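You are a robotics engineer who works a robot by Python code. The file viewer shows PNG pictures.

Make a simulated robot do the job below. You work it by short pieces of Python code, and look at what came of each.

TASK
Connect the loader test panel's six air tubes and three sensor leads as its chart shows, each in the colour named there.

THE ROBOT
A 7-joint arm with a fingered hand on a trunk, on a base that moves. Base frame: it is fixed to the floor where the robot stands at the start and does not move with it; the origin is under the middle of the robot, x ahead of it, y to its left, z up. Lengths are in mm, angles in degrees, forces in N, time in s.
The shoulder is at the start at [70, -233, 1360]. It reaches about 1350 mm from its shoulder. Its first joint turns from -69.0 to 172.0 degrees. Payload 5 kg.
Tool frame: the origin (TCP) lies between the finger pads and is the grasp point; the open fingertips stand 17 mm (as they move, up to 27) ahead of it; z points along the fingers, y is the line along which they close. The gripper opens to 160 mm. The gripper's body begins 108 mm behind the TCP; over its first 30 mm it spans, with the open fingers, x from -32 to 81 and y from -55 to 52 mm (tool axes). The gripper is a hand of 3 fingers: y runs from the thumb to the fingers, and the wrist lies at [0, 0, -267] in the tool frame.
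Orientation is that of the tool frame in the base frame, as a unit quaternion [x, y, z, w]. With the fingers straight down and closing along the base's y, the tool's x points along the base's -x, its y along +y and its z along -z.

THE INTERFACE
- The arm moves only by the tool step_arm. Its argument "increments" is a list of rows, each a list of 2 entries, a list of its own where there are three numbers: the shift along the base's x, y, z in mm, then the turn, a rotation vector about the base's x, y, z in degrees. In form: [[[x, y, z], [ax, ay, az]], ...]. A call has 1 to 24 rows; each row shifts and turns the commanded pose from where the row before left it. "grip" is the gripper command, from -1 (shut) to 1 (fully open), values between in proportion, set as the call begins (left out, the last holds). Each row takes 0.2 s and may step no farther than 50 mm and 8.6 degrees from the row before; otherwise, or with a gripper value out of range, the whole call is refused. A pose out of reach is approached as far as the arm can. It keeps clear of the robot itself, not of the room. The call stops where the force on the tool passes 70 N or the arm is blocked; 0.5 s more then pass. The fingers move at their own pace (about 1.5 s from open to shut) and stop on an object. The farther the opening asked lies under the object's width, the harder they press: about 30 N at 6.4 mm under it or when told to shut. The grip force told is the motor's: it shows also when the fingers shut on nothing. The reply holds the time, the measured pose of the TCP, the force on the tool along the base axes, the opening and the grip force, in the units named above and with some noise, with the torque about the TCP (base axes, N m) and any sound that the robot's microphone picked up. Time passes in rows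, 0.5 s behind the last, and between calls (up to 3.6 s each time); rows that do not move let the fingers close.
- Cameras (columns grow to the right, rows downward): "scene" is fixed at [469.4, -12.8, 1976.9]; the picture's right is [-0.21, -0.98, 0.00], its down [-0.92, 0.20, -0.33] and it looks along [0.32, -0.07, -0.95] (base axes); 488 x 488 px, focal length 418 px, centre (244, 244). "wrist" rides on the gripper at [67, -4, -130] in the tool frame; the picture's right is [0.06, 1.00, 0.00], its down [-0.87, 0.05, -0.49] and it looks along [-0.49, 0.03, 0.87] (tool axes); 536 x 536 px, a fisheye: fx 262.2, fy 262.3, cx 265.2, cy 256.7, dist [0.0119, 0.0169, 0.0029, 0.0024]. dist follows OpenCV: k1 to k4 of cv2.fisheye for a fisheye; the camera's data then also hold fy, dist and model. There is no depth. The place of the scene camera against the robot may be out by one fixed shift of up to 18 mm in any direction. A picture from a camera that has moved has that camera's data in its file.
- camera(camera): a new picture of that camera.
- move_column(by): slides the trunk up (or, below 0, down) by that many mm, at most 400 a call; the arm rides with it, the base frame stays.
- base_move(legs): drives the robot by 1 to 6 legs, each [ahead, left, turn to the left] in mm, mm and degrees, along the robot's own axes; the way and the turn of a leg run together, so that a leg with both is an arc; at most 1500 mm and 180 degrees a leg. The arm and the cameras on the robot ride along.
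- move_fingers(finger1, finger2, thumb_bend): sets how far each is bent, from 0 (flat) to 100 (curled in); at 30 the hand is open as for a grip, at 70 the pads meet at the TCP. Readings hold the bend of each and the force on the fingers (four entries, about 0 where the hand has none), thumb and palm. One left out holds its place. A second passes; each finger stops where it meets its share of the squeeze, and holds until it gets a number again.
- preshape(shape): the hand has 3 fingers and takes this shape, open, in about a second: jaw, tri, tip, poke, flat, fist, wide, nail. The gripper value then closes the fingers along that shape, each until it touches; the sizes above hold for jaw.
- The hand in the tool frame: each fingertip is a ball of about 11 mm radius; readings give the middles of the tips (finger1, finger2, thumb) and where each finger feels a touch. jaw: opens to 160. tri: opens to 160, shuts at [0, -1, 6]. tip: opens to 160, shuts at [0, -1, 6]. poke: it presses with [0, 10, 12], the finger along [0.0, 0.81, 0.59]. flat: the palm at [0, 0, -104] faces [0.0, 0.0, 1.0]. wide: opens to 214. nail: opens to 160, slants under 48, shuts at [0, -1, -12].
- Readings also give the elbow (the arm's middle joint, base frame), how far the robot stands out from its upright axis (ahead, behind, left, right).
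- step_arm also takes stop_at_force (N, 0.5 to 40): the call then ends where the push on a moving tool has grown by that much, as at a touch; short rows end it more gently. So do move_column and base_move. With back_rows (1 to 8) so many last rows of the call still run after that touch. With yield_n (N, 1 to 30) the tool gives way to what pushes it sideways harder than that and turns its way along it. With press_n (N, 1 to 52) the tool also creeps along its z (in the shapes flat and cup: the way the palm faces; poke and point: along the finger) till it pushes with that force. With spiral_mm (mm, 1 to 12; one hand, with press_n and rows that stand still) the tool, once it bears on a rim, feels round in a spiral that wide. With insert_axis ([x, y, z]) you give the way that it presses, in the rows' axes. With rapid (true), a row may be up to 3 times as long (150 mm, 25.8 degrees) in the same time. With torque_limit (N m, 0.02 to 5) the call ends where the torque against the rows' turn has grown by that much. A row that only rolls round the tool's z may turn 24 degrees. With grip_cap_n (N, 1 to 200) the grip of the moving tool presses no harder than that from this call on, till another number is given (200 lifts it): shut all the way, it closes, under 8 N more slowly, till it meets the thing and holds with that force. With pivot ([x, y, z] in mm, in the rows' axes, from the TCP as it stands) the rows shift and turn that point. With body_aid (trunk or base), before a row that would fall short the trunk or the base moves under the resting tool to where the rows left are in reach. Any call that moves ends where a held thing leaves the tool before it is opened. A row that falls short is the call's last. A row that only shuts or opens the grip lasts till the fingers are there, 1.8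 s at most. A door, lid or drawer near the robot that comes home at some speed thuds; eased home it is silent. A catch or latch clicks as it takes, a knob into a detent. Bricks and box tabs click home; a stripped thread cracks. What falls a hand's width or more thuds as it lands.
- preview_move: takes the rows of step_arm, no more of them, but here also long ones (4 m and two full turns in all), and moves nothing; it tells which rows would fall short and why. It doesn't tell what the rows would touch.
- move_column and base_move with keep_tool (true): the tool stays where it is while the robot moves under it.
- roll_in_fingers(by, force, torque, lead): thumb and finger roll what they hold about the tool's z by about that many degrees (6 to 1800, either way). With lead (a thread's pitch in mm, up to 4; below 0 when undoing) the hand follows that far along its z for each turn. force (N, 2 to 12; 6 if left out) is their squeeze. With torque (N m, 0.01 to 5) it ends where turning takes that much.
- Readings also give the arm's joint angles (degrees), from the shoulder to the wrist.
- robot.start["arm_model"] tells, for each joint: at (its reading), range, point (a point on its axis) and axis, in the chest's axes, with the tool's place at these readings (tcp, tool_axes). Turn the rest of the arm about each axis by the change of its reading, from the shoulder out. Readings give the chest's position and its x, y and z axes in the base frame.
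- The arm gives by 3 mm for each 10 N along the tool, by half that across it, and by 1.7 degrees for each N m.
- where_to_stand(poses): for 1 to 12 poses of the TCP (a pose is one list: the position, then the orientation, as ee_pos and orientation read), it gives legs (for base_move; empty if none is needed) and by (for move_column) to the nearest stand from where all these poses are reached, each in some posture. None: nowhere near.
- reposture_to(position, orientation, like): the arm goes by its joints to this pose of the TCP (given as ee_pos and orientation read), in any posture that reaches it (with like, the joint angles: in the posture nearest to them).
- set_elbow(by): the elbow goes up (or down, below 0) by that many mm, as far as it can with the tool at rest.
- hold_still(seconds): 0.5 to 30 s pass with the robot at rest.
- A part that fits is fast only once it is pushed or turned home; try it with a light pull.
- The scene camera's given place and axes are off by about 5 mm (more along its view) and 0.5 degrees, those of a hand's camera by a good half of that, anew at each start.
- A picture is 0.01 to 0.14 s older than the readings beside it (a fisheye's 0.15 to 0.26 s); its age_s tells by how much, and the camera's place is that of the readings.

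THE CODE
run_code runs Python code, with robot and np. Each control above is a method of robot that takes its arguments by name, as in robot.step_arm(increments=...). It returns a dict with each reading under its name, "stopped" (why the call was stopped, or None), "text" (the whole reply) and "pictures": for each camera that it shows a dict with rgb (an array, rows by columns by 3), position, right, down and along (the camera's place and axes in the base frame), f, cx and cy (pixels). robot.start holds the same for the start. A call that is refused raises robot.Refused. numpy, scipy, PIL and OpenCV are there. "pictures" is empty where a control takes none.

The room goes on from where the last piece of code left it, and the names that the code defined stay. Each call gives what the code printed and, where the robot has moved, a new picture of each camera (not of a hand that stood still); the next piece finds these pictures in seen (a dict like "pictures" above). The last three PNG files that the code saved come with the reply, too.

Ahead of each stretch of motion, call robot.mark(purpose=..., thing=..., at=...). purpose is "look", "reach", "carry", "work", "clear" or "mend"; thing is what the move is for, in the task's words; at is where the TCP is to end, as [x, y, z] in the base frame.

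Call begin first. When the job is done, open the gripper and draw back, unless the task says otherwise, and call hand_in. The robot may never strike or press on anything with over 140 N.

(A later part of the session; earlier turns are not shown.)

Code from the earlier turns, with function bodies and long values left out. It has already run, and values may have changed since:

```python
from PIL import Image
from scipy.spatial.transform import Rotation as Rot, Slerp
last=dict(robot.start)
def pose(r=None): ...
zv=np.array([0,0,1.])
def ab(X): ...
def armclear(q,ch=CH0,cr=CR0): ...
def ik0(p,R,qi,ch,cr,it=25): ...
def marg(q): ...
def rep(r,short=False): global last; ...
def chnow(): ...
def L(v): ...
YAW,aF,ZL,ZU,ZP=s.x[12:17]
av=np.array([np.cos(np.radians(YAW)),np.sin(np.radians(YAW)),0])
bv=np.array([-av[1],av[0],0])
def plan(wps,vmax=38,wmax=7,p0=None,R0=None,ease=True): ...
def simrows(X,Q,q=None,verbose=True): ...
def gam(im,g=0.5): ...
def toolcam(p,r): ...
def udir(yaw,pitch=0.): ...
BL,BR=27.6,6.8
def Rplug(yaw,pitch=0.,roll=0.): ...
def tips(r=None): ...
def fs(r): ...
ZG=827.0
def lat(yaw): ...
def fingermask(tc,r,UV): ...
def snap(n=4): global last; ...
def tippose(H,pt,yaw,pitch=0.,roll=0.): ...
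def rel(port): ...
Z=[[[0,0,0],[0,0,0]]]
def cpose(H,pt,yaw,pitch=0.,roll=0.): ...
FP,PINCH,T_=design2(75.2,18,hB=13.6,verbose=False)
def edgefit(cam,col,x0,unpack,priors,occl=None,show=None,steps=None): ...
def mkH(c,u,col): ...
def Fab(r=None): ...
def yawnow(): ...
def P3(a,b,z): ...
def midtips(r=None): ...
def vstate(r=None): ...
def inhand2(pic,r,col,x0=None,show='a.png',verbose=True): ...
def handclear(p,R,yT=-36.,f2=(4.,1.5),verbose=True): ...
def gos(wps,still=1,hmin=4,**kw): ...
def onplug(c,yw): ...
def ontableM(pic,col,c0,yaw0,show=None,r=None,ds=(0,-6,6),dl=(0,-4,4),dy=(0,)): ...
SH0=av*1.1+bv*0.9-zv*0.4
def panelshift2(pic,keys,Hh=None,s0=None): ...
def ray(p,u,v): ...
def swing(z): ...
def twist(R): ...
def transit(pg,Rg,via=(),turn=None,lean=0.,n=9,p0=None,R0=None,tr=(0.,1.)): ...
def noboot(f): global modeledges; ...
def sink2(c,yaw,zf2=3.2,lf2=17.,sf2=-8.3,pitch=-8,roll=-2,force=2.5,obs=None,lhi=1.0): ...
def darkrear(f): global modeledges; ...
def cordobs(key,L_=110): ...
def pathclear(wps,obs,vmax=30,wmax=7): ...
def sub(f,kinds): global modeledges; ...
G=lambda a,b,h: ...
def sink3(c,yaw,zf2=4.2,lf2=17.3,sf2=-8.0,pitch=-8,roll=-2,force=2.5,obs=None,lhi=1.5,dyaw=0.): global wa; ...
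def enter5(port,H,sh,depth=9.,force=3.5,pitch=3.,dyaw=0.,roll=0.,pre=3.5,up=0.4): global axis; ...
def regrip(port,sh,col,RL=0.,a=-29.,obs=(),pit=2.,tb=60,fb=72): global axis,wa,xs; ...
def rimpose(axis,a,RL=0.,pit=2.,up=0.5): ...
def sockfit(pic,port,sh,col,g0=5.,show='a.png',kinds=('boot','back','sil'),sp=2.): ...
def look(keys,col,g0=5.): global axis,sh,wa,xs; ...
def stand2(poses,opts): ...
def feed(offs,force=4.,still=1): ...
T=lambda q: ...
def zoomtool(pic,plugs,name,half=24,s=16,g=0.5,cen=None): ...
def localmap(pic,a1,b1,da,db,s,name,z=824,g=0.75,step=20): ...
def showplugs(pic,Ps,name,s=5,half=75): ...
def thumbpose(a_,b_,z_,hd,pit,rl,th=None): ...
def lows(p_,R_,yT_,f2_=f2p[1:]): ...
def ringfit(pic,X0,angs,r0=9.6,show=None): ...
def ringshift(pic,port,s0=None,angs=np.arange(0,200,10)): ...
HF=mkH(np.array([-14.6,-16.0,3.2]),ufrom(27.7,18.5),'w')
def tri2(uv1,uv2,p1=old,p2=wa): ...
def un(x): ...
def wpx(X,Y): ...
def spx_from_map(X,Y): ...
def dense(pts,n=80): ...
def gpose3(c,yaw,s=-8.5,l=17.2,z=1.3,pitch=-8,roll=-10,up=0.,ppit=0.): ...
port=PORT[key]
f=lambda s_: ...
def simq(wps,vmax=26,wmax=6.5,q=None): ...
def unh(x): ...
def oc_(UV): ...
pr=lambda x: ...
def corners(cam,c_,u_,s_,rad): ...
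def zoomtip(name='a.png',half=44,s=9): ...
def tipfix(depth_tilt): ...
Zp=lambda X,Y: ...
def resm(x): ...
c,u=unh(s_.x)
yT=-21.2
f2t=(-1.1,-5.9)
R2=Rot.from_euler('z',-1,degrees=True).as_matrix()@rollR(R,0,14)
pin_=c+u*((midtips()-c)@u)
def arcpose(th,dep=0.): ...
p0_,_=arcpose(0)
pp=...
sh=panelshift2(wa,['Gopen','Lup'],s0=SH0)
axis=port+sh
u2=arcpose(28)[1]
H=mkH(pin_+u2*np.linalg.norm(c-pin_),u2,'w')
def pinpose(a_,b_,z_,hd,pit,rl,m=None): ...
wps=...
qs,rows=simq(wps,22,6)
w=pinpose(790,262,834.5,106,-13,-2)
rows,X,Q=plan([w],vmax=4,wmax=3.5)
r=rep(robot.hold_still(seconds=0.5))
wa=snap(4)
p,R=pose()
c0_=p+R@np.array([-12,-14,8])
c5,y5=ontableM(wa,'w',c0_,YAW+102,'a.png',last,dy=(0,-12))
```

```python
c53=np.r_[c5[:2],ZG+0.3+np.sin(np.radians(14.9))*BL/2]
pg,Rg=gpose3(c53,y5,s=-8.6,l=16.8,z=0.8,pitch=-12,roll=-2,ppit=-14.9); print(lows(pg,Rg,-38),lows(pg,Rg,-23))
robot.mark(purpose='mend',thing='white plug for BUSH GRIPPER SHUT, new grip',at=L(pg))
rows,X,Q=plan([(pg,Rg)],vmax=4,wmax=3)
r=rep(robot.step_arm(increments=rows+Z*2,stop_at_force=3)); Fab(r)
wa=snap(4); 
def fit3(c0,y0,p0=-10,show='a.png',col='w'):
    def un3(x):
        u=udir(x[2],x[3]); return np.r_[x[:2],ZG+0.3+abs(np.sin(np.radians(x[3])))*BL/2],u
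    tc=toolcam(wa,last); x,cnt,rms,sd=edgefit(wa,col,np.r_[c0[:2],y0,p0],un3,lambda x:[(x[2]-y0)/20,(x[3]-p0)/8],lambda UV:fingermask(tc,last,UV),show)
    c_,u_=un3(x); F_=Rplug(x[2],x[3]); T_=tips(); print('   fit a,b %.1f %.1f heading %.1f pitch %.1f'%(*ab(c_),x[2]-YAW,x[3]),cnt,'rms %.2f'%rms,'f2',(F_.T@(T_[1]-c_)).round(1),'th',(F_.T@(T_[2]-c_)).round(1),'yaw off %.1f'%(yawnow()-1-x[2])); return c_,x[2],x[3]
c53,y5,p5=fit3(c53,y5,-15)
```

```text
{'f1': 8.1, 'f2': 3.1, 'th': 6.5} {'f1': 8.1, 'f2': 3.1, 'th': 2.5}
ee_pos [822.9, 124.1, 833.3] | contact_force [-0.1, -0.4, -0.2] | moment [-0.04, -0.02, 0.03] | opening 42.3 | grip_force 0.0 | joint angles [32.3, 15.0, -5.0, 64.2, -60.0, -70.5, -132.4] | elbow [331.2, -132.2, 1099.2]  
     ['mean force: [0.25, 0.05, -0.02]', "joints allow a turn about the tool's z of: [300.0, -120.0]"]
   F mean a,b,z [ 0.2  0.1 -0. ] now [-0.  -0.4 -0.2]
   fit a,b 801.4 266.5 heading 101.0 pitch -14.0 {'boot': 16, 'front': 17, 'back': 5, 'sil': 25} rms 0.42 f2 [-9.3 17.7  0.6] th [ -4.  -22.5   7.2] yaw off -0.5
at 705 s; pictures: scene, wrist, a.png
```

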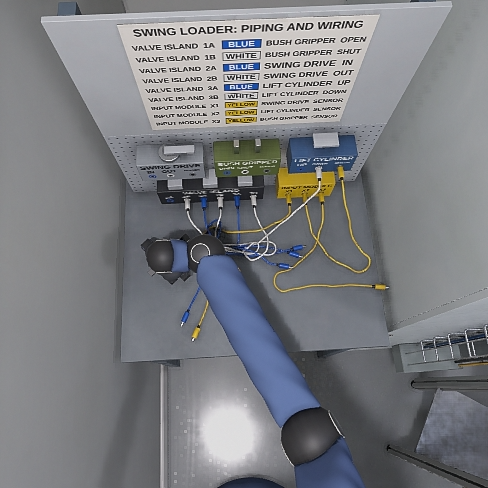

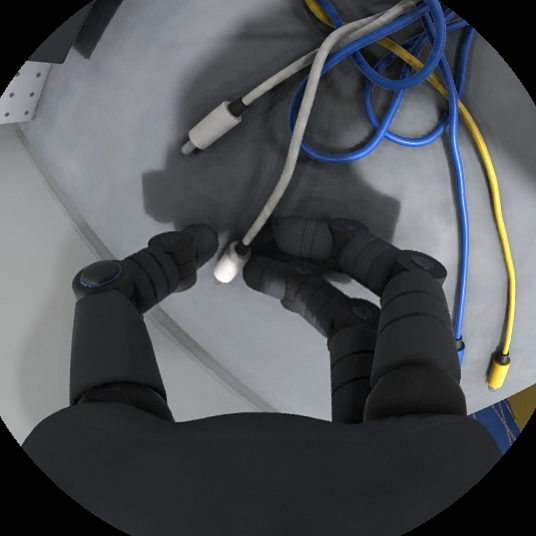

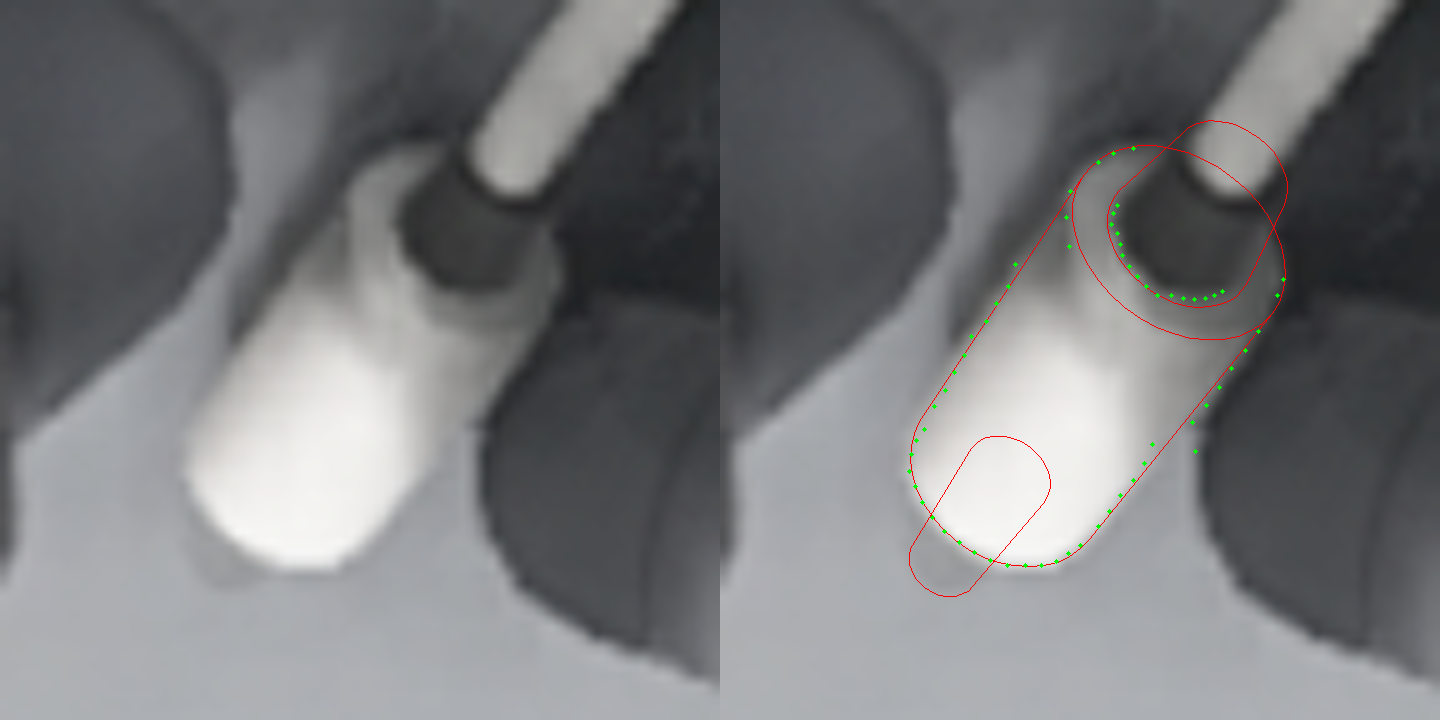

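```python
d=udir(y5,p5)*1.4-lat(y5)*0.8
r=rep(robot.step_arm(increments=[[L(d),[0,0,0]]]))
r=rep(robot.move_fingers(thumb_bend=64.3)); fs(r); Fab(r); vstate()
wa=snap(3); c,u,xh=inhand2(wa,last,'w')
```

```text
ee_pos [823.0, 125.7, 832.4] | contact_force [0.3, 0.3, -0.2] | moment [0.03, 0.01, 0.01] | opening 42.3 | grip_force 0.1 | joint angles [32.4, 14.9, -5.1, 64.1, -59.8, -70.4, -132.4] | elbow [331.7, -134.5, 1104.1]  
     ["joints allow a turn about the tool's z of: [300.0, -120.0]"]
ee_pos [823.0, 125.7, 832.7] | contact_force [-0.4, -1.4, -0.2] | moment [0.03, -0.03, 0.0] | opening 29.5 | grip_force 8.6 | joint angles [32.4, 14.9, -5.1, 64.1, -59.9, -70.4, -132.3] | elbow [331.7, -134.5, 1104.1]  
     ['mean force: [-0.1, 0.26, 0.44]', 'touch: [-, [-11.2, -3.2, 2.9], [-5.0, -14.7, 5.8]]']
   tips [[15.5, 16.0, -9.3], [-14.6, 2.6, 0.6], [-0.3, -23.7, 5.4]] [72.0, 74.0, 66.0] ff [0.0, 8.6, 0.0, 0.0, 8.2, 0.0] dist 30.3
   F mean a,b,z [-0.1  0.2  0.4] now [-0.2 -1.4 -0.2]
   dist 30.3  f2 touch offset [ 3.4 -5.8  2.3] 7.1  thumb offset [-4.7  9.   0.4]
inhand c [-12.89 -11.46   7.77] phi,tilt [32.69 11.49] sd [0.77 0.13 1.22 0.41 0.91] dT 17.2 d2 14.0 dM 2.3 s_T -18.2 s_2 -21.3 tip [-35.82 -26.17  13.31] {'boot': 17, 'front': 17, 'back': 5, 'sil': 4} rms 0.42
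at 707 s; pictures: scene, wrist, a.png
```

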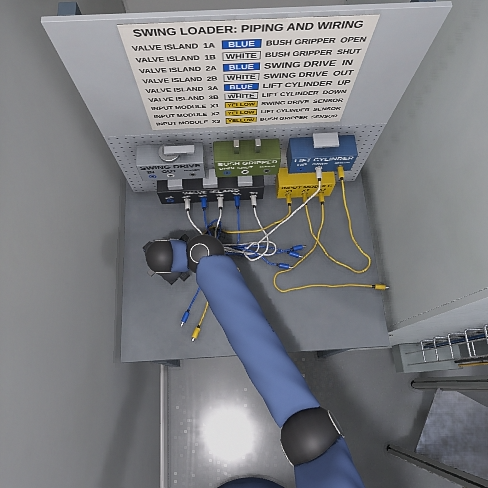

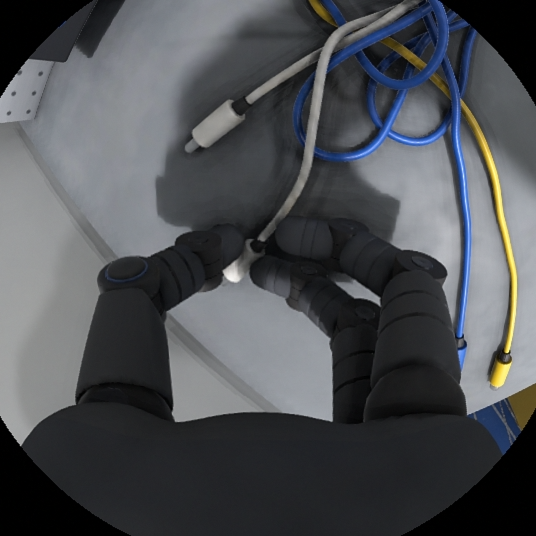

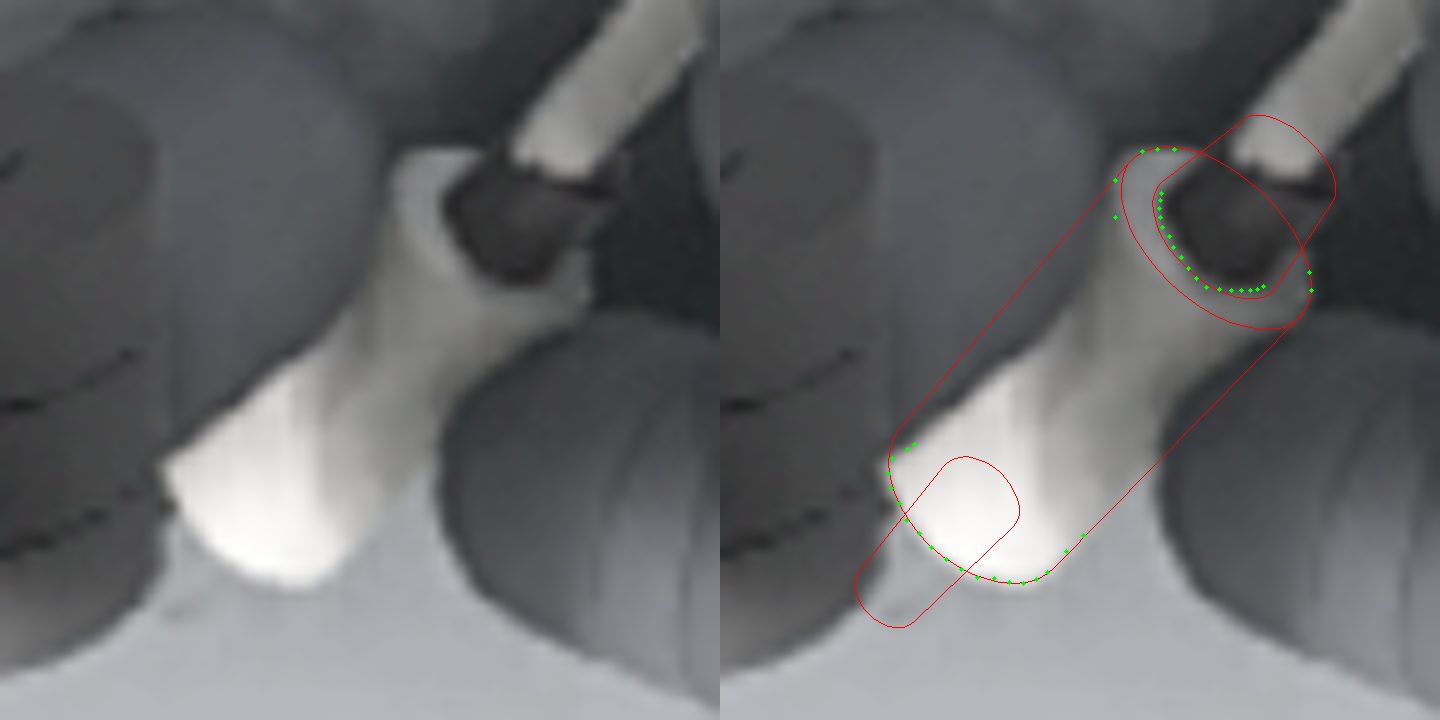

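```python
r=rep(robot.move_fingers(thumb_bend=65.5,finger2=80.)); fs(r); Fab(r); vstate()
r=rep(robot.hold_still(seconds=0.6)); fs(r); Fab(r); vstate()
wa=snap(3); c,u,xh=inhand2(wa,last,'w',x0=xh)
```

```text
ee_pos [823.0, 125.7, 832.3] | contact_force [0.2, 0.4, -0.1] | moment [0.01, -0.01, -0.01] | opening 28.8 | grip_force 12.7 | joint angles [32.4, 14.9, -5.1, 64.1, -59.8, -70.4, -132.4] | elbow [331.7, -134.5, 1104.1]  
     ['mean force: [-0.1, 0.09, 0.21]', 'touch: [-, [-11.6, -3.6, 3.0], [-5.9, -14.5, 5.4]]']
   tips [[15.5, 16.0, -9.3], [-15.7, 2.0, -1.2], [-0.2, -22.6, 5.2]] [72.0, 74.0, 65.0] ff [0.0, 12.9, 0.0, 0.1, 12.0, 0.1] dist 29.8
   F mean a,b,z [-0.1  0.1  0.2] now [ 0.1  0.4 -0.1]
   dist 29.8  f2 touch offset [ 4.1 -5.6  4.2] 8.1  thumb offset [-5.7  8.1  0.2]
ee_pos [823.0, 125.7, 832.3] | contact_force [0.5, 0.2, 0.3] | moment [0.02, -0.03, -0.03] | opening 28.7 | grip_force 12.1 | joint angles [32.4, 14.9, -5.1, 64.1, -59.8, -70.4, -132.4] | elbow [331.7, -134.5, 1104.1]  
     ['mean force: [-0.09, 0.19, 0.15]', 'touch: [-, [-10.9, -2.6, 2.9], [-5.4, -13.6, 5.9]]']
   tips [[15.5, 16.0, -9.3], [-15.7, 2.0, -1.2], [-0.2, -22.6, 5.2]] [72.0, 74.0, 65.0] ff [0.0, 12.9, 0.1, 0.0, 11.8, 0.0] dist 29.8
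   F mean a,b,z [-0.1  0.2  0.2] now [0.5 0.3 0.3]
   dist 29.8  f2 touch offset [ 4.8 -4.6  4.1] 7.8  thumb offset [-5.2  9.   0.7]
inhand c [-13.72 -11.81   7.86] phi,tilt [31.69 13.76] sd [0.66 0.12 1.04 0.41 0.71] dT 16.3 d2 14.8 dM 1.8 s_T -20.1 s_2 -21.4 tip [-36.69 -26.    14.47] {'boot': 17, 'front': 16, 'back': 5, 'sil': 4} rms 0.35
at 708 s; pictures: scene, wrist, a.png
```

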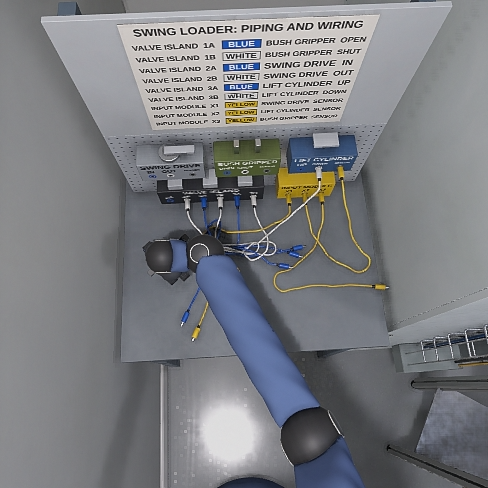

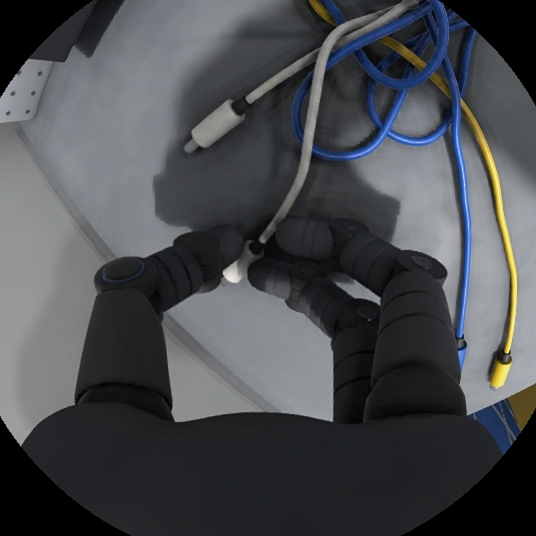

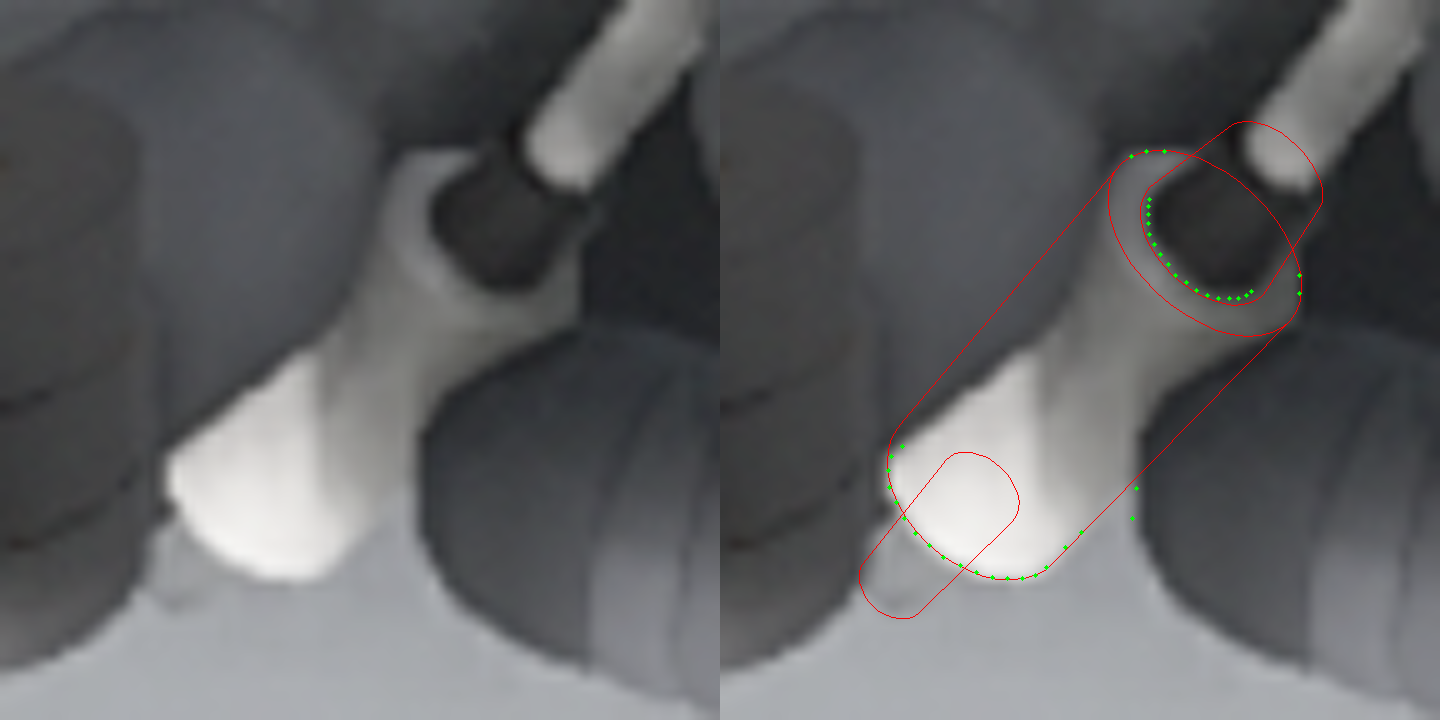

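```python
r=rep(robot.move_fingers(thumb_bend=65.5,finger2=80.)); fs(r); Fab(r); vstate()
wa=snap(6); wa=snap(3); c,u,xh=inhand2(wa,last,'w',x0=xh)
```

```text
ee_pos [823.0, 125.7, 832.3] | contact_force [0.3, 0.4, 0.5] | moment [0.03, 0.02, -0.02] | opening 32.9 | grip_force 9.1 | joint angles [32.4, 14.9, -5.1, 64.1, -59.8, -70.4, -132.4] | elbow [331.7, -134.5, 1104.1]  
     ['mean force: [0.12, -0.02, 0.05]', 'touch: [-, [-9.6, -6.4, 5.3], [-4.2, -18.6, 5.8]]']
   tips [[15.5, 16.0, -9.3], [-14.7, -0.4, -4.1], [-0.1, -26.4, 6.1]] [72.0, 76.0, 64.0] ff [0.1, 9.9, 0.0, 0.0, 8.5, 0.0] dist 31.5
   F mean a,b,z [ 0.1 -0.   0. ] now [0.2 0.4 0.5]
   dist 31.5  f2 touch offset [ 5.1 -6.   9.4] 12.3  thumb offset [-4.1  7.8 -0.3]
inhand c [-14.75 -13.7    7.68] phi,tilt [28.57 14.6 ] sd [0.7  0.13 1.08 0.39 0.71] dT 18.2 d2 15.2 dM 2.7 s_T -20.8 s_2 -23.0 tip [-38.38 -26.57  14.68] {'boot': 14, 'front': 17, 'back': 5, 'sil': 10} rms 0.57
at 709 s; pictures: scene, wrist, a.png
```

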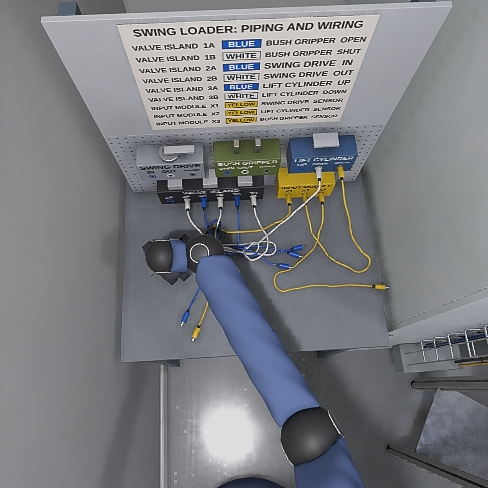

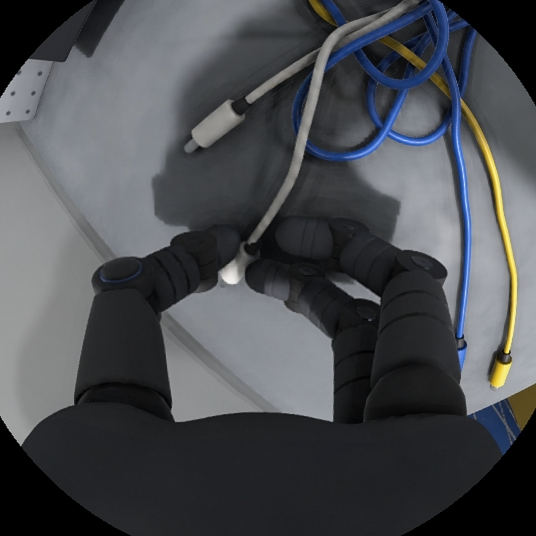

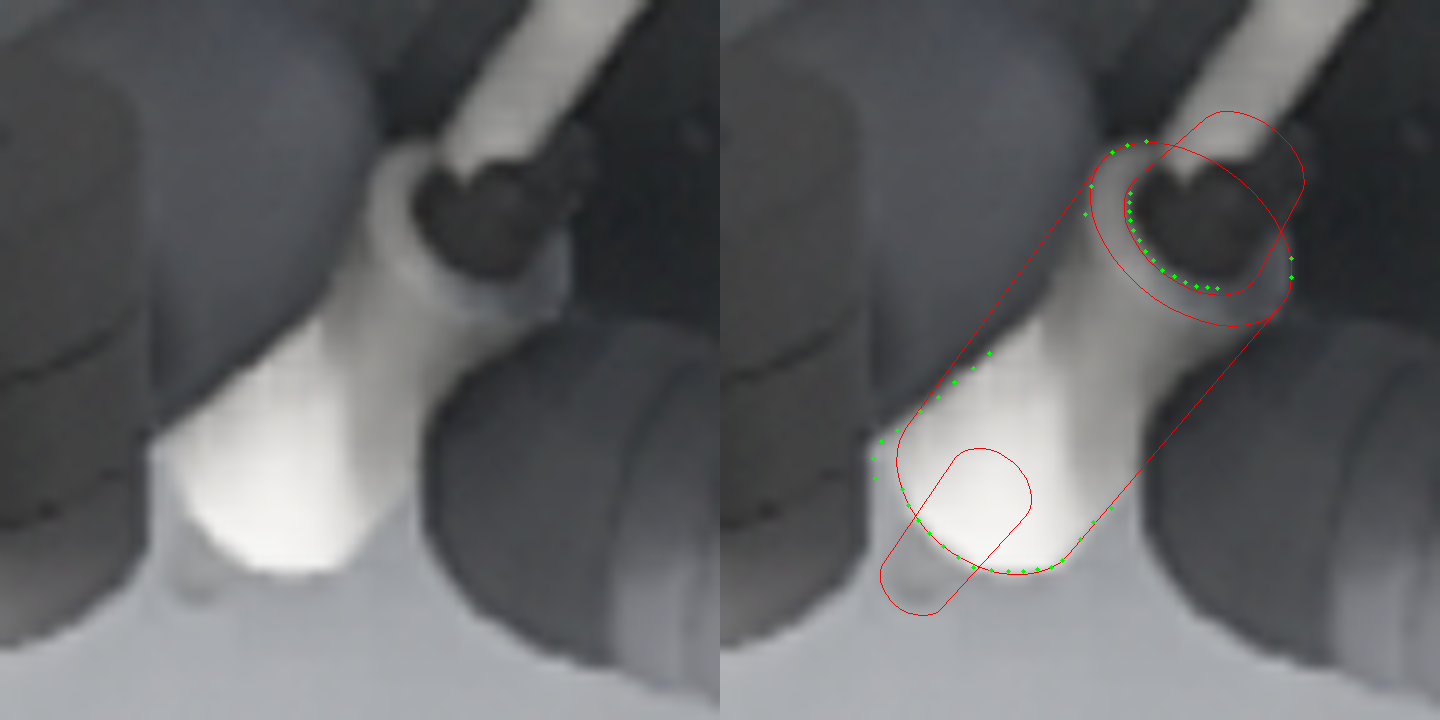

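```python
r=rep(robot.move_fingers(thumb_bend=60.5,finger2=75.3)); fs(r); Fab(r)
wa=snap(6); wa=snap(4); p,R=pose(); c53,y5,p5=fit3(p+R@c,y5,-8)
print(lows(p,R,-23),lows(p,R,-31))
```

```text
ee_pos [823.0, 125.6, 832.3] | contact_force [-0.6, -0.1, -0.9] | moment [0.01, 0.01, 0.01] | opening 37.3 | grip_force 0.0 | joint angles [32.4, 14.9, -5.1, 64.1, -59.8, -70.4, -132.4] | elbow [331.7, -134.5, 1104.1]  
     ['mean force: [-0.19, 0.07, 0.1]']
   tips [[15.5, 16.0, -9.3], [-15.1, -0.4, -0.9], [0.2, -32.5, 4.6]] [72.0, 75.0, 60.0] ff [0.0, 0.0, 0.0, 0.0, 0.1, 0.1] dist 36.0
   F mean a,b,z [-0.2  0.   0.1] now [-0.6 -0.2 -0.9]
   fit a,b 800.1 266.8 heading 102.5 pitch -13.8 {'boot': 15, 'front': 17, 'back': 3, 'sil': 22} rms 0.43 f2 [-7.  16.6  1. ] th [ -5.3 -19.1   5.3] yaw off -2.0
{'f1': 8.7, 'f2': 3.6, 'th': 3.1} {'f1': 8.7, 'f2': 3.6, 'th': 5.2}
at 711 s; pictures: scene, wrist, a.png
```

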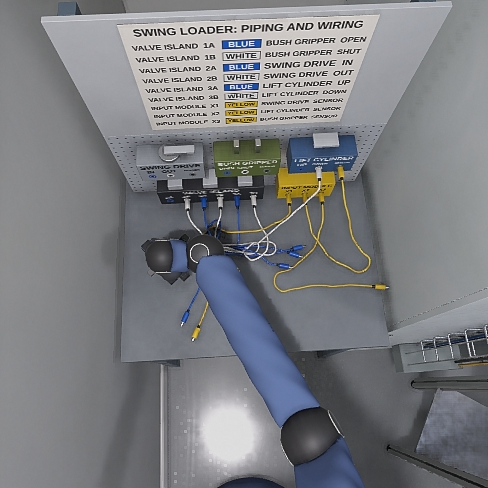

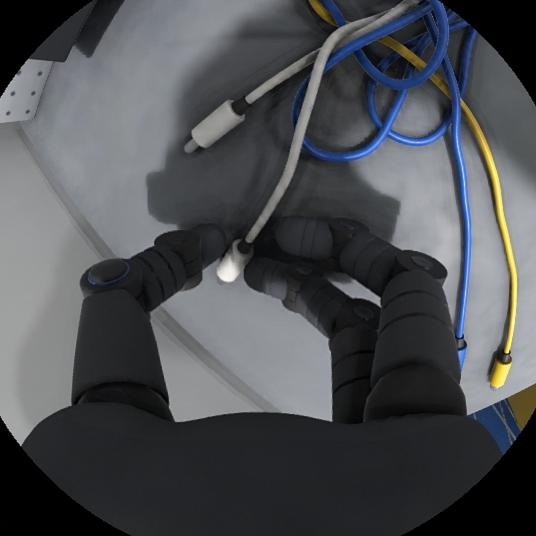

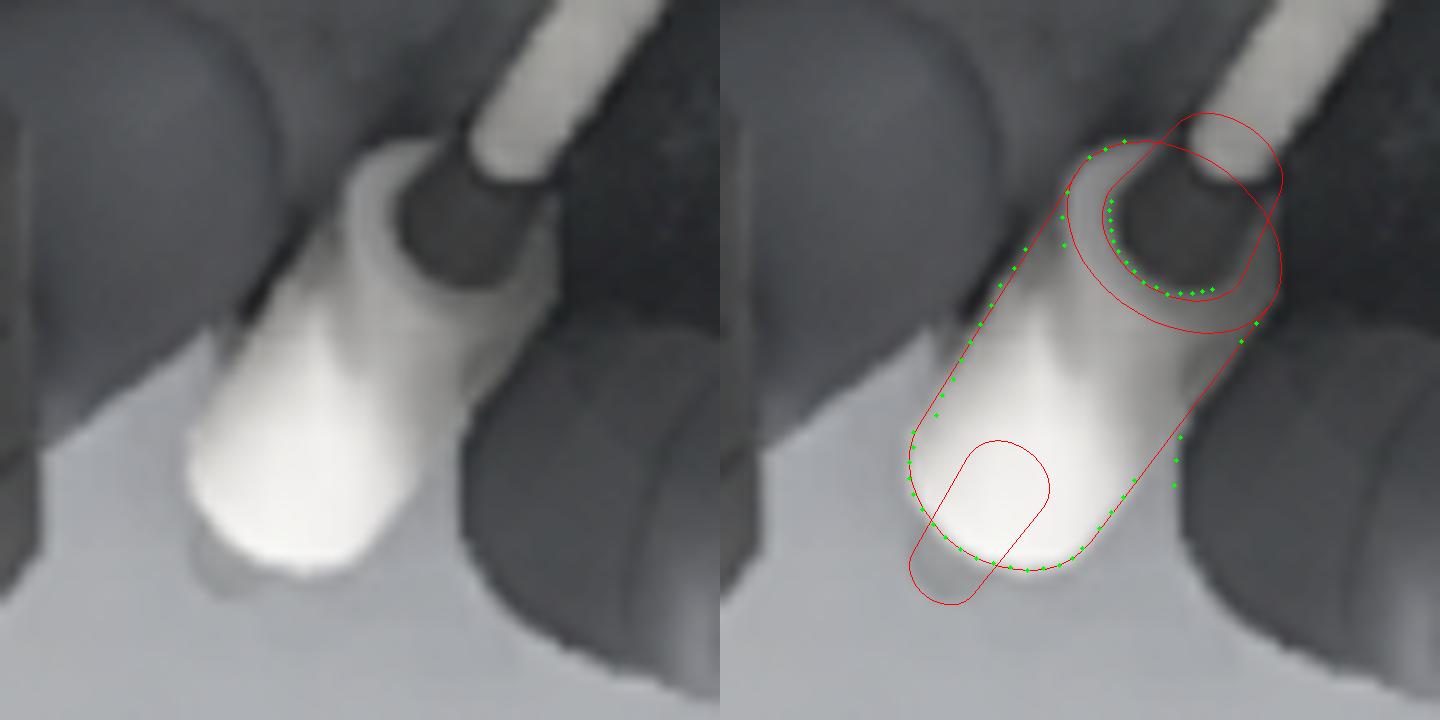

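```python
d=-udir(y5)*1.0-zv*2.8
r=rep(robot.step_arm(increments=[[L(d/2),[0,0,0.7]]]*2+Z,stop_at_force=3)); Fab(r)
r=rep(robot.move_fingers(thumb_bend=63.,finger2=76.)); fs(r); Fab(r); vstate()
wa=snap(3); c,u,xh=inhand2(wa,last,'w',x0=xh)
```

```text
ee_pos [823.8, 124.7, 831.7] | contact_force [-0.2, -0.3, -0.9] | moment [-0.01, 0.01, 0.03] | opening 38.1 | grip_force 0.1 | joint angles [32.5, 15.2, -5.4, 63.6, -60.2, -69.6, -133.2] | elbow [334.2, -137.7, 1103.2]  
     ["joints allow a turn about the tool's z of: [300.0, -120.0]"]
   F mean a,b,z [-0.2 -0.3 -0.9] now [-0.2 -0.3 -0.9]
ee_pos [823.7, 124.8, 832.0] | contact_force [-0.4, 0.0, 1.2] | moment [0.0, -0.03, 0.02] | opening 32.0 | grip_force 11.2 | joint angles [32.5, 15.2, -5.4, 63.6, -60.2, -69.6, -133.2] | elbow [334.2, -137.7, 1103.2]  
     ['mean force: [0.01, 0.19, 0.18]', 'touch: [-, [-11.0, -6.3, -1.4], [-5.3, -18.8, 4.2]]']
   tips [[15.5, 16.0, -9.3], [-15.1, 0.0, -3.1], [0.3, -26.0, 5.5]] [72.0, 75.0, 64.0] ff [0.0, 10.9, 0.1, 0.1, 11.6, 0.1] dist 31.4
   F mean a,b,z [-0.   0.2  0.2] now [-0.4 -0.1  1.2]
   dist 31.4  f2 touch offset [ 4.1 -6.3  1.7] 7.7  thumb offset [-5.6  7.2 -1.3]
inhand c [-14.31 -15.82   5.19] phi,tilt [29.48 20.08] sd [0.83 0.17 1.26 0.38 0.67] dT 16.3 d2 15.1 dM 1.2 s_T -20.9 s_2 -23.3 tip [-37.04 -28.66  14.74] {'boot': 16, 'front': 17, 'back': 2, 'sil': 10} rms 0.42
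at 713 s; pictures: scene, wrist, a.png
```

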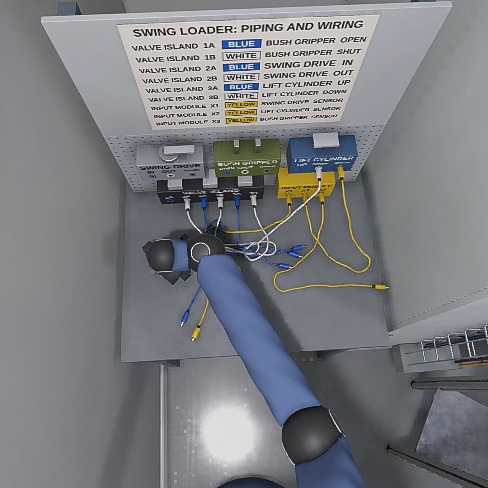

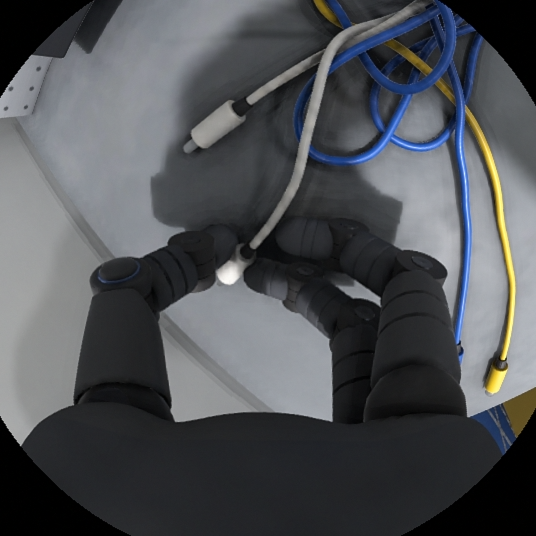

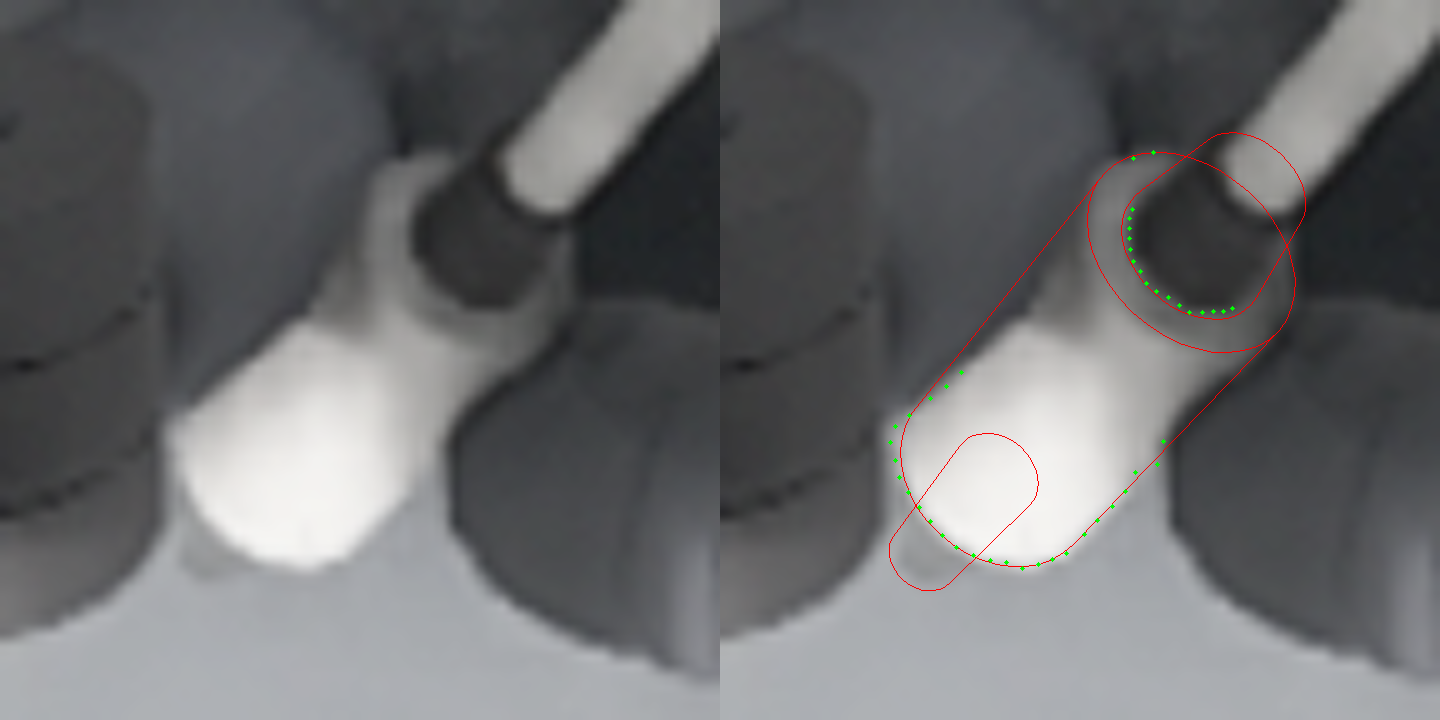

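```python
r=rep(robot.move_fingers(thumb_bend=65.5,finger2=80.)); fs(r); Fab(r); vstate()
wa=snap(6); wa=snap(3); c,u,xh=inhand2(wa,last,'w',x0=xh)
```

```text
ee_pos [823.5, 124.6, 831.7] | contact_force [-0.3, 0.4, -0.7] | moment [0.01, 0.03, -0.02] | opening 34.4 | grip_force 7.8 | joint angles [32.5, 15.3, -5.4, 63.7, -60.1, -69.5, -133.2] | elbow [333.4, -136.5, 1106.5]  
     ['mean force: [0.27, 0.39, 2.38]', 'touch: [-, [-11.5, -10.1, -2.6], [-3.8, -20.7, 3.1]]']
   tips [[15.5, 16.0, -9.3], [-16.0, -4.1, -6.5], [-0.6, -27.9, 6.2]] [72.0, 77.0, 63.0] ff [0.1, 8.3, 0.0, 0.0, 7.9, 0.0] dist 31.1
   F mean a,b,z [0.2 0.4 2.4] now [-0.4  0.4 -0.7]
   dist 31.1  f2 touch offset [ 4.5 -6.   3.9] 8.5  thumb offset [-3.2  7.2 -3.1]
inhand c [-15.75 -15.53   6.14] phi,tilt [27.17 17.93] sd [0.97 0.19 1.45 0.38 0.74] dT 18.1 d2 14.7 dM 4.9 s_T -21.2 s_2 -22.4 tip [-39.28 -27.61  14.7 ] {'boot': 17, 'front': 17, 'back': 2, 'sil': 8} rms 0.51
at 714 s; pictures: scene, wrist, a.png
```

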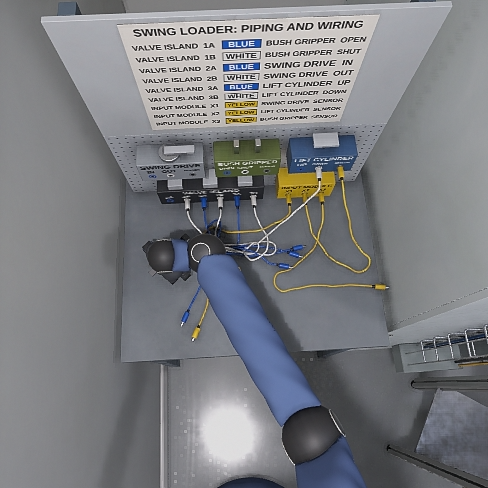

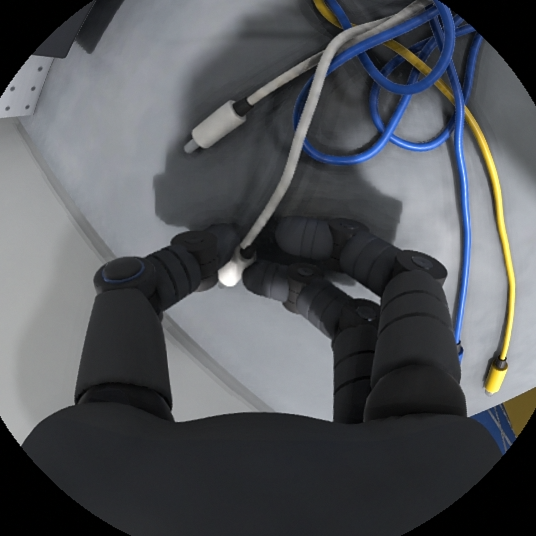

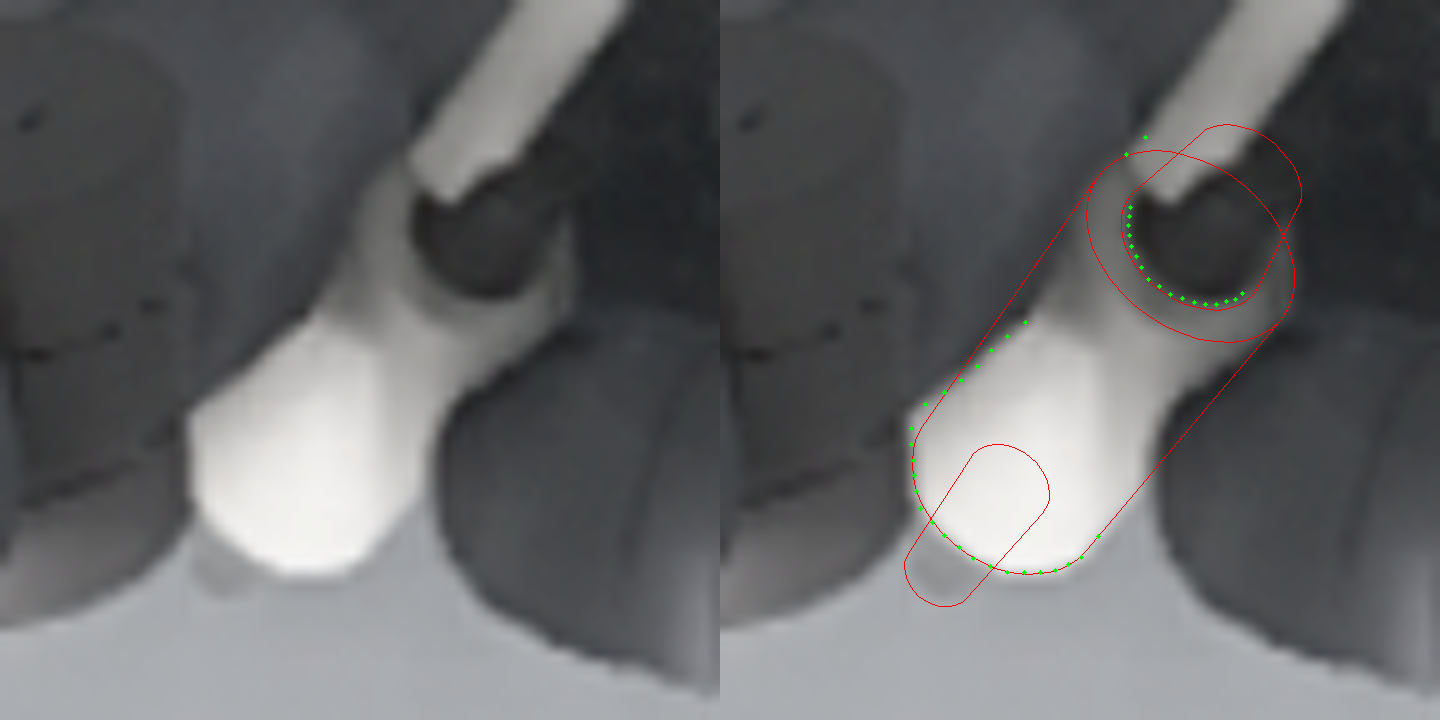

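```python
robot.mark(purpose='carry',thing='white tube from 1B to BUSH GRIPPER SHUT',at=L(cpose(HF,port-av*(BL/2+5),YAW,0,-35)[0]))
d=zv*10-udir(y5)*2
r=rep(robot.step_arm(increments=[[L(d*0.3),[0,0,0]],[L(d*0.7),[0,0,0]]]+Z*2)); fs(r); Fab(r); vstate()
wa=snap(4); c,u,xh=inhand2(wa,last,'w',x0=xh)
```

```text
ee_pos [824.1, 121.8, 840.5] | contact_force [-0.6, 0.4, -0.1] | moment [-0.01, 0.0, 0.04] | opening 31.4 | grip_force 17.3 | joint angles [32.6, 15.0, -4.2, 64.4, -62.3, -70.7, -132.0] | elbow [334.6, -131.5, 1104.5]  
     ['mean force: [-0.18, 0.17, 0.47]', 'touch: [-, [-11.2, -8.5, -4.3], [-5.1, -19.1, 1.0]]', "joints allow a turn about the tool's z of: [310.0, -120.0]"]
   tips [[15.5, 16.0, -9.3], [-15.1, -2.5, -6.9], [-0.6, -25.5, 5.6]] [72.0, 77.0, 65.0] ff [0.0, 17.9, 0.0, 0.1, 16.1, 0.1] dist 29.9
   F mean a,b,z [-0.2  0.1  0.5] now [-0.7  0.3 -0.1]
   dist 29.9  f2 touch offset [ 3.9 -6.   2.6] 7.6  thumb offset [-4.5  6.4 -4.6]
inhand c [-15.22 -16.77   2.75] phi,tilt [24.95 21.47] sd [0.98 0.16 1.41 0.44 0.66] dT 15.4 d2 14.5 dM 1.3 s_T -21.7 s_2 -23.0 tip [-38.67 -27.69  12.93] {'boot': 13, 'front': 17, 'back': 2, 'sil': 7} rms 0.33
at 715 s; pictures: scene, wrist, a.png
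```

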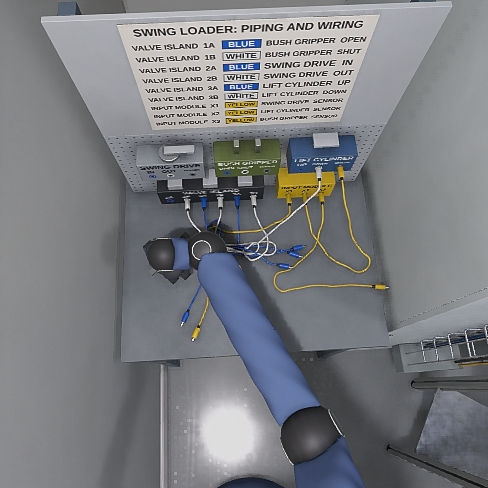

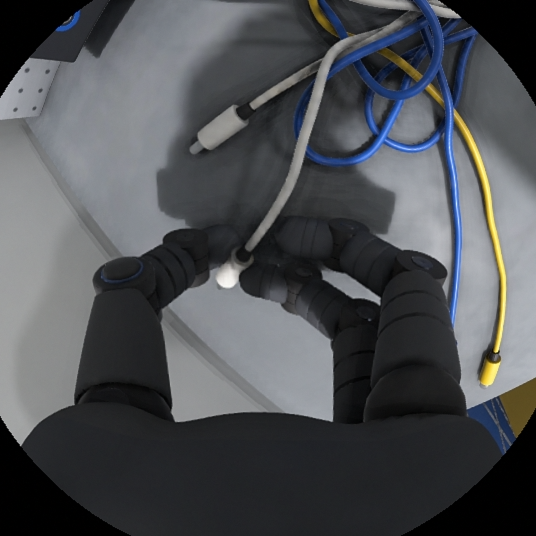

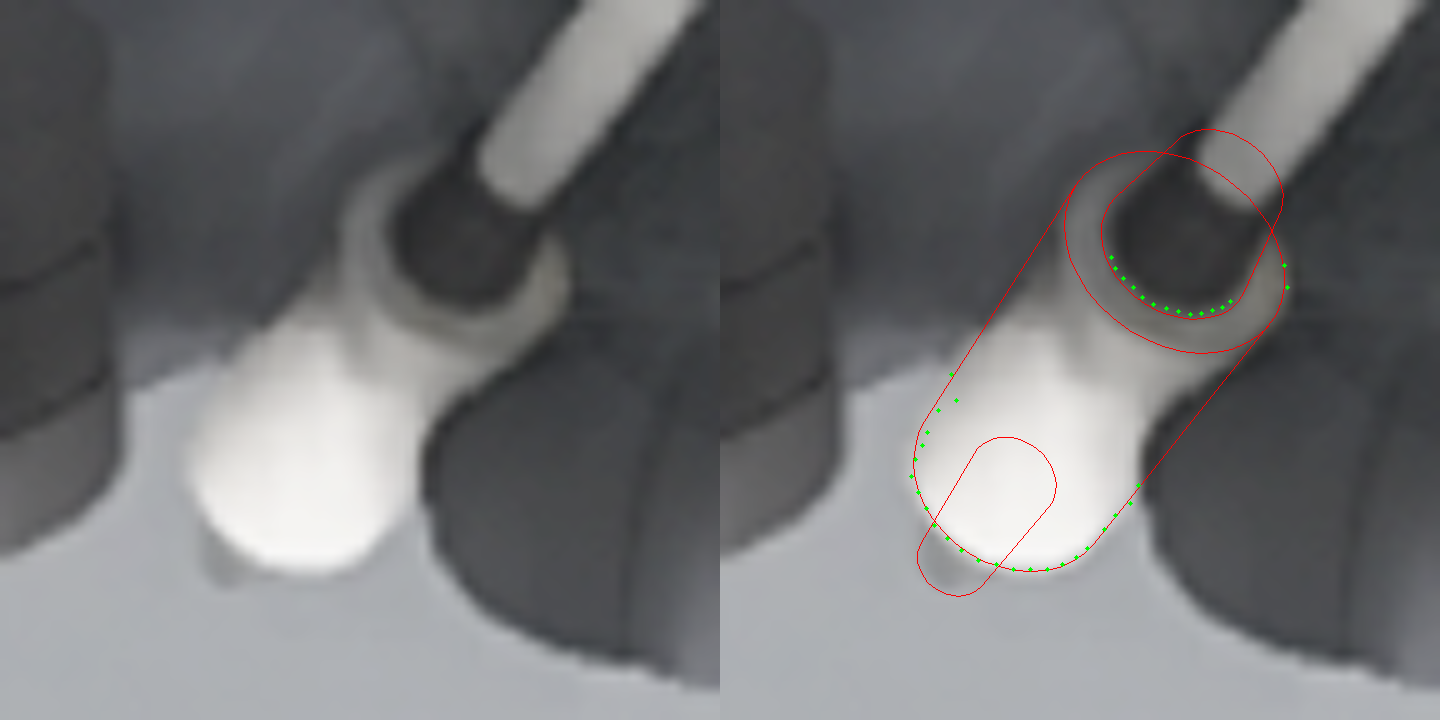

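```python
H=mkH(c,u,'w'); RL=-36
wps=[cpose(H,P3(812,235,885),YAW+88,8,-8),cpose(H,P3(848,150,945),YAW+48,14,-22),cpose(H,P3(890,62,990),YAW+14,12,-34),tippose(H,port+SH0-av*15,YAW,0,RL)]
qs,rows=simq(wps,20,6); print(qs[::3].round(0),qs[-1].round(0),len(rows))
rows,X,Q=plan(wps,20,6); simrows(X,Q); print([round(handclear(x_,q.as_matrix(),-25,(-2.5,-6.9),False)) for x_,q in zip(X,Q)])
w=tippose(H,port+SH0+av*18,YAW,0,RL); qf=ik0(*w,qs[-1],*chnow())[0]; print(qf.round(0),marg(qf),armclear(qf,*chnow())); handclear(*w,-25,(-2.5,-6.9))
```

```text
[[  33.   15.   -4.   63.  -62.  -70. -133.]
 [  27.   16.    2.   70.  -59.  -62. -130.]
 [  21.   15.    8.   78.  -52.  -54. -127.]
 [  15.   17.    1.   87.  -27.  -57. -128.]
 [  14.   22.  -13.   91.    3.  -61. -128.]
 [  21.   29.  -32.   89.   34.  -69. -130.]
 [  37.   34.  -58.   79.   60.  -85. -130.]
 [  50.   34.  -75.   68.   67. -102. -126.]
 [  53.   32.  -70.   58.   61. -109. -129.]] [  53.   31.  -69.   56.   60. -110. -130.] 25
sim end q [  53.   31.  -69.   56.   60. -110. -130.] min margin 5 min clear 90 rows 25
[80, 85, 96, 108, 119, 121, 121, 121, 121, 122, 120, 117, 114, 110, 105, 101, 97, 92, 88, 84, 77, 69, 60, 50, 42, 38]
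[  53.   27.  -62.   48.   59. -103. -133.] 12.230892931644192 56.71724265757018
   hand clear {'f1': 41.5, 'f2': 6.2, 'th': 4.7, 'body': 27.4}
at 715 s; pictures: none, as the robot has not moved
```

```python
RL=-34
wps=[cpose(H,P3(812,235,885),YAW+88,5,-3),cpose(H,P3(848,150,942),YAW+48,10,-13),cpose(H,P3(892,62,982),YAW+14,10,-28),tippose(H,port+SH0-av*22+bv*8-zv*10,YAW+1,4,RL)]
r=gos(wps,still=2,vmax=21,wmax=6.3); fs(r); Fab(r); vstate()
wa=snap(4); c,u,xh=inhand2(wa,last,'w',x0=xh)
Image.fromarray(gam(wa['rgb'])).resize((1072,1072),Image.LANCZOS).save('b.png')
```

```text
sim end q [  46.   34.  -55.   67.   25. -104.  -97.] min margin 11 min clear 108 rows 23
   hand clear start 80 min 44 end 44
ee_pos [899.5, -115.9, 1001.1] | contact_force [0.5, 1.0, -0.5] | moment [0.04, -0.02, -0.04] | opening 30.7 | grip_force 17.9 | joint angles [45.8, 34.1, -54.2, 68.3, 20.7, -105.2, -92.9] | elbow [422.0, -257.3, 1223.0]  
     ['touch: [-, [-11.4, -8.5, -7.0], [-5.3, -19.0, -0.2]]', "joints allow a turn about the tool's z of: [310.0, -160.0]"]
ee_pos [899.2, -115.7, 1001.0] | contact_force [-0.2, 0.0, -0.7] | moment [-0.01, 0.01, -0.07] | opening 30.7 | grip_force 18.1 | joint angles [45.8, 34.1, -54.3, 68.3, 20.7, -105.1, -92.9] | elbow [422.0, -257.3, 1223.0]  
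     ['mean force: [0.07, 0.72, -1.19]', 'touch: [-, [-10.6, -7.8, -6.9], [-5.7, -18.9, 0.3]]', "joints allow a turn about the tool's z of: [310.0, -160.0]"]
   tips [[15.0, 16.1, -8.6], [-14.9, -1.8, -7.7], [0.0, -24.0, 5.1]] [71.0, 77.0, 41.0] ff [0.0, 17.7, 0.1, 0.1, 17.6, 0.1] dist 29.6
   F mean a,b,z [-0.   0.7 -1.2] now [-0.2 -0.  -0.7]
   dist 29.6  f2 touch offset [ 4.3 -6.   0.8] 7.4  thumb offset [-5.7  5.1 -4.8]
inhand c [-13.94 -16.97  -1.07] phi,tilt [25.88 19.88] sd [1.25 0.24 1.79 0.54 0.93] dT 15.3 d2 14.7 dM 0.8 s_T -20.6 s_2 -21.5 tip [-37.46 -28.38   8.38] {'boot': 12, 'front': 8, 'back': 1, 'sil': 6} rms 0.23
at 720 s; pictures: scene, wrist, a.png, b.png
```

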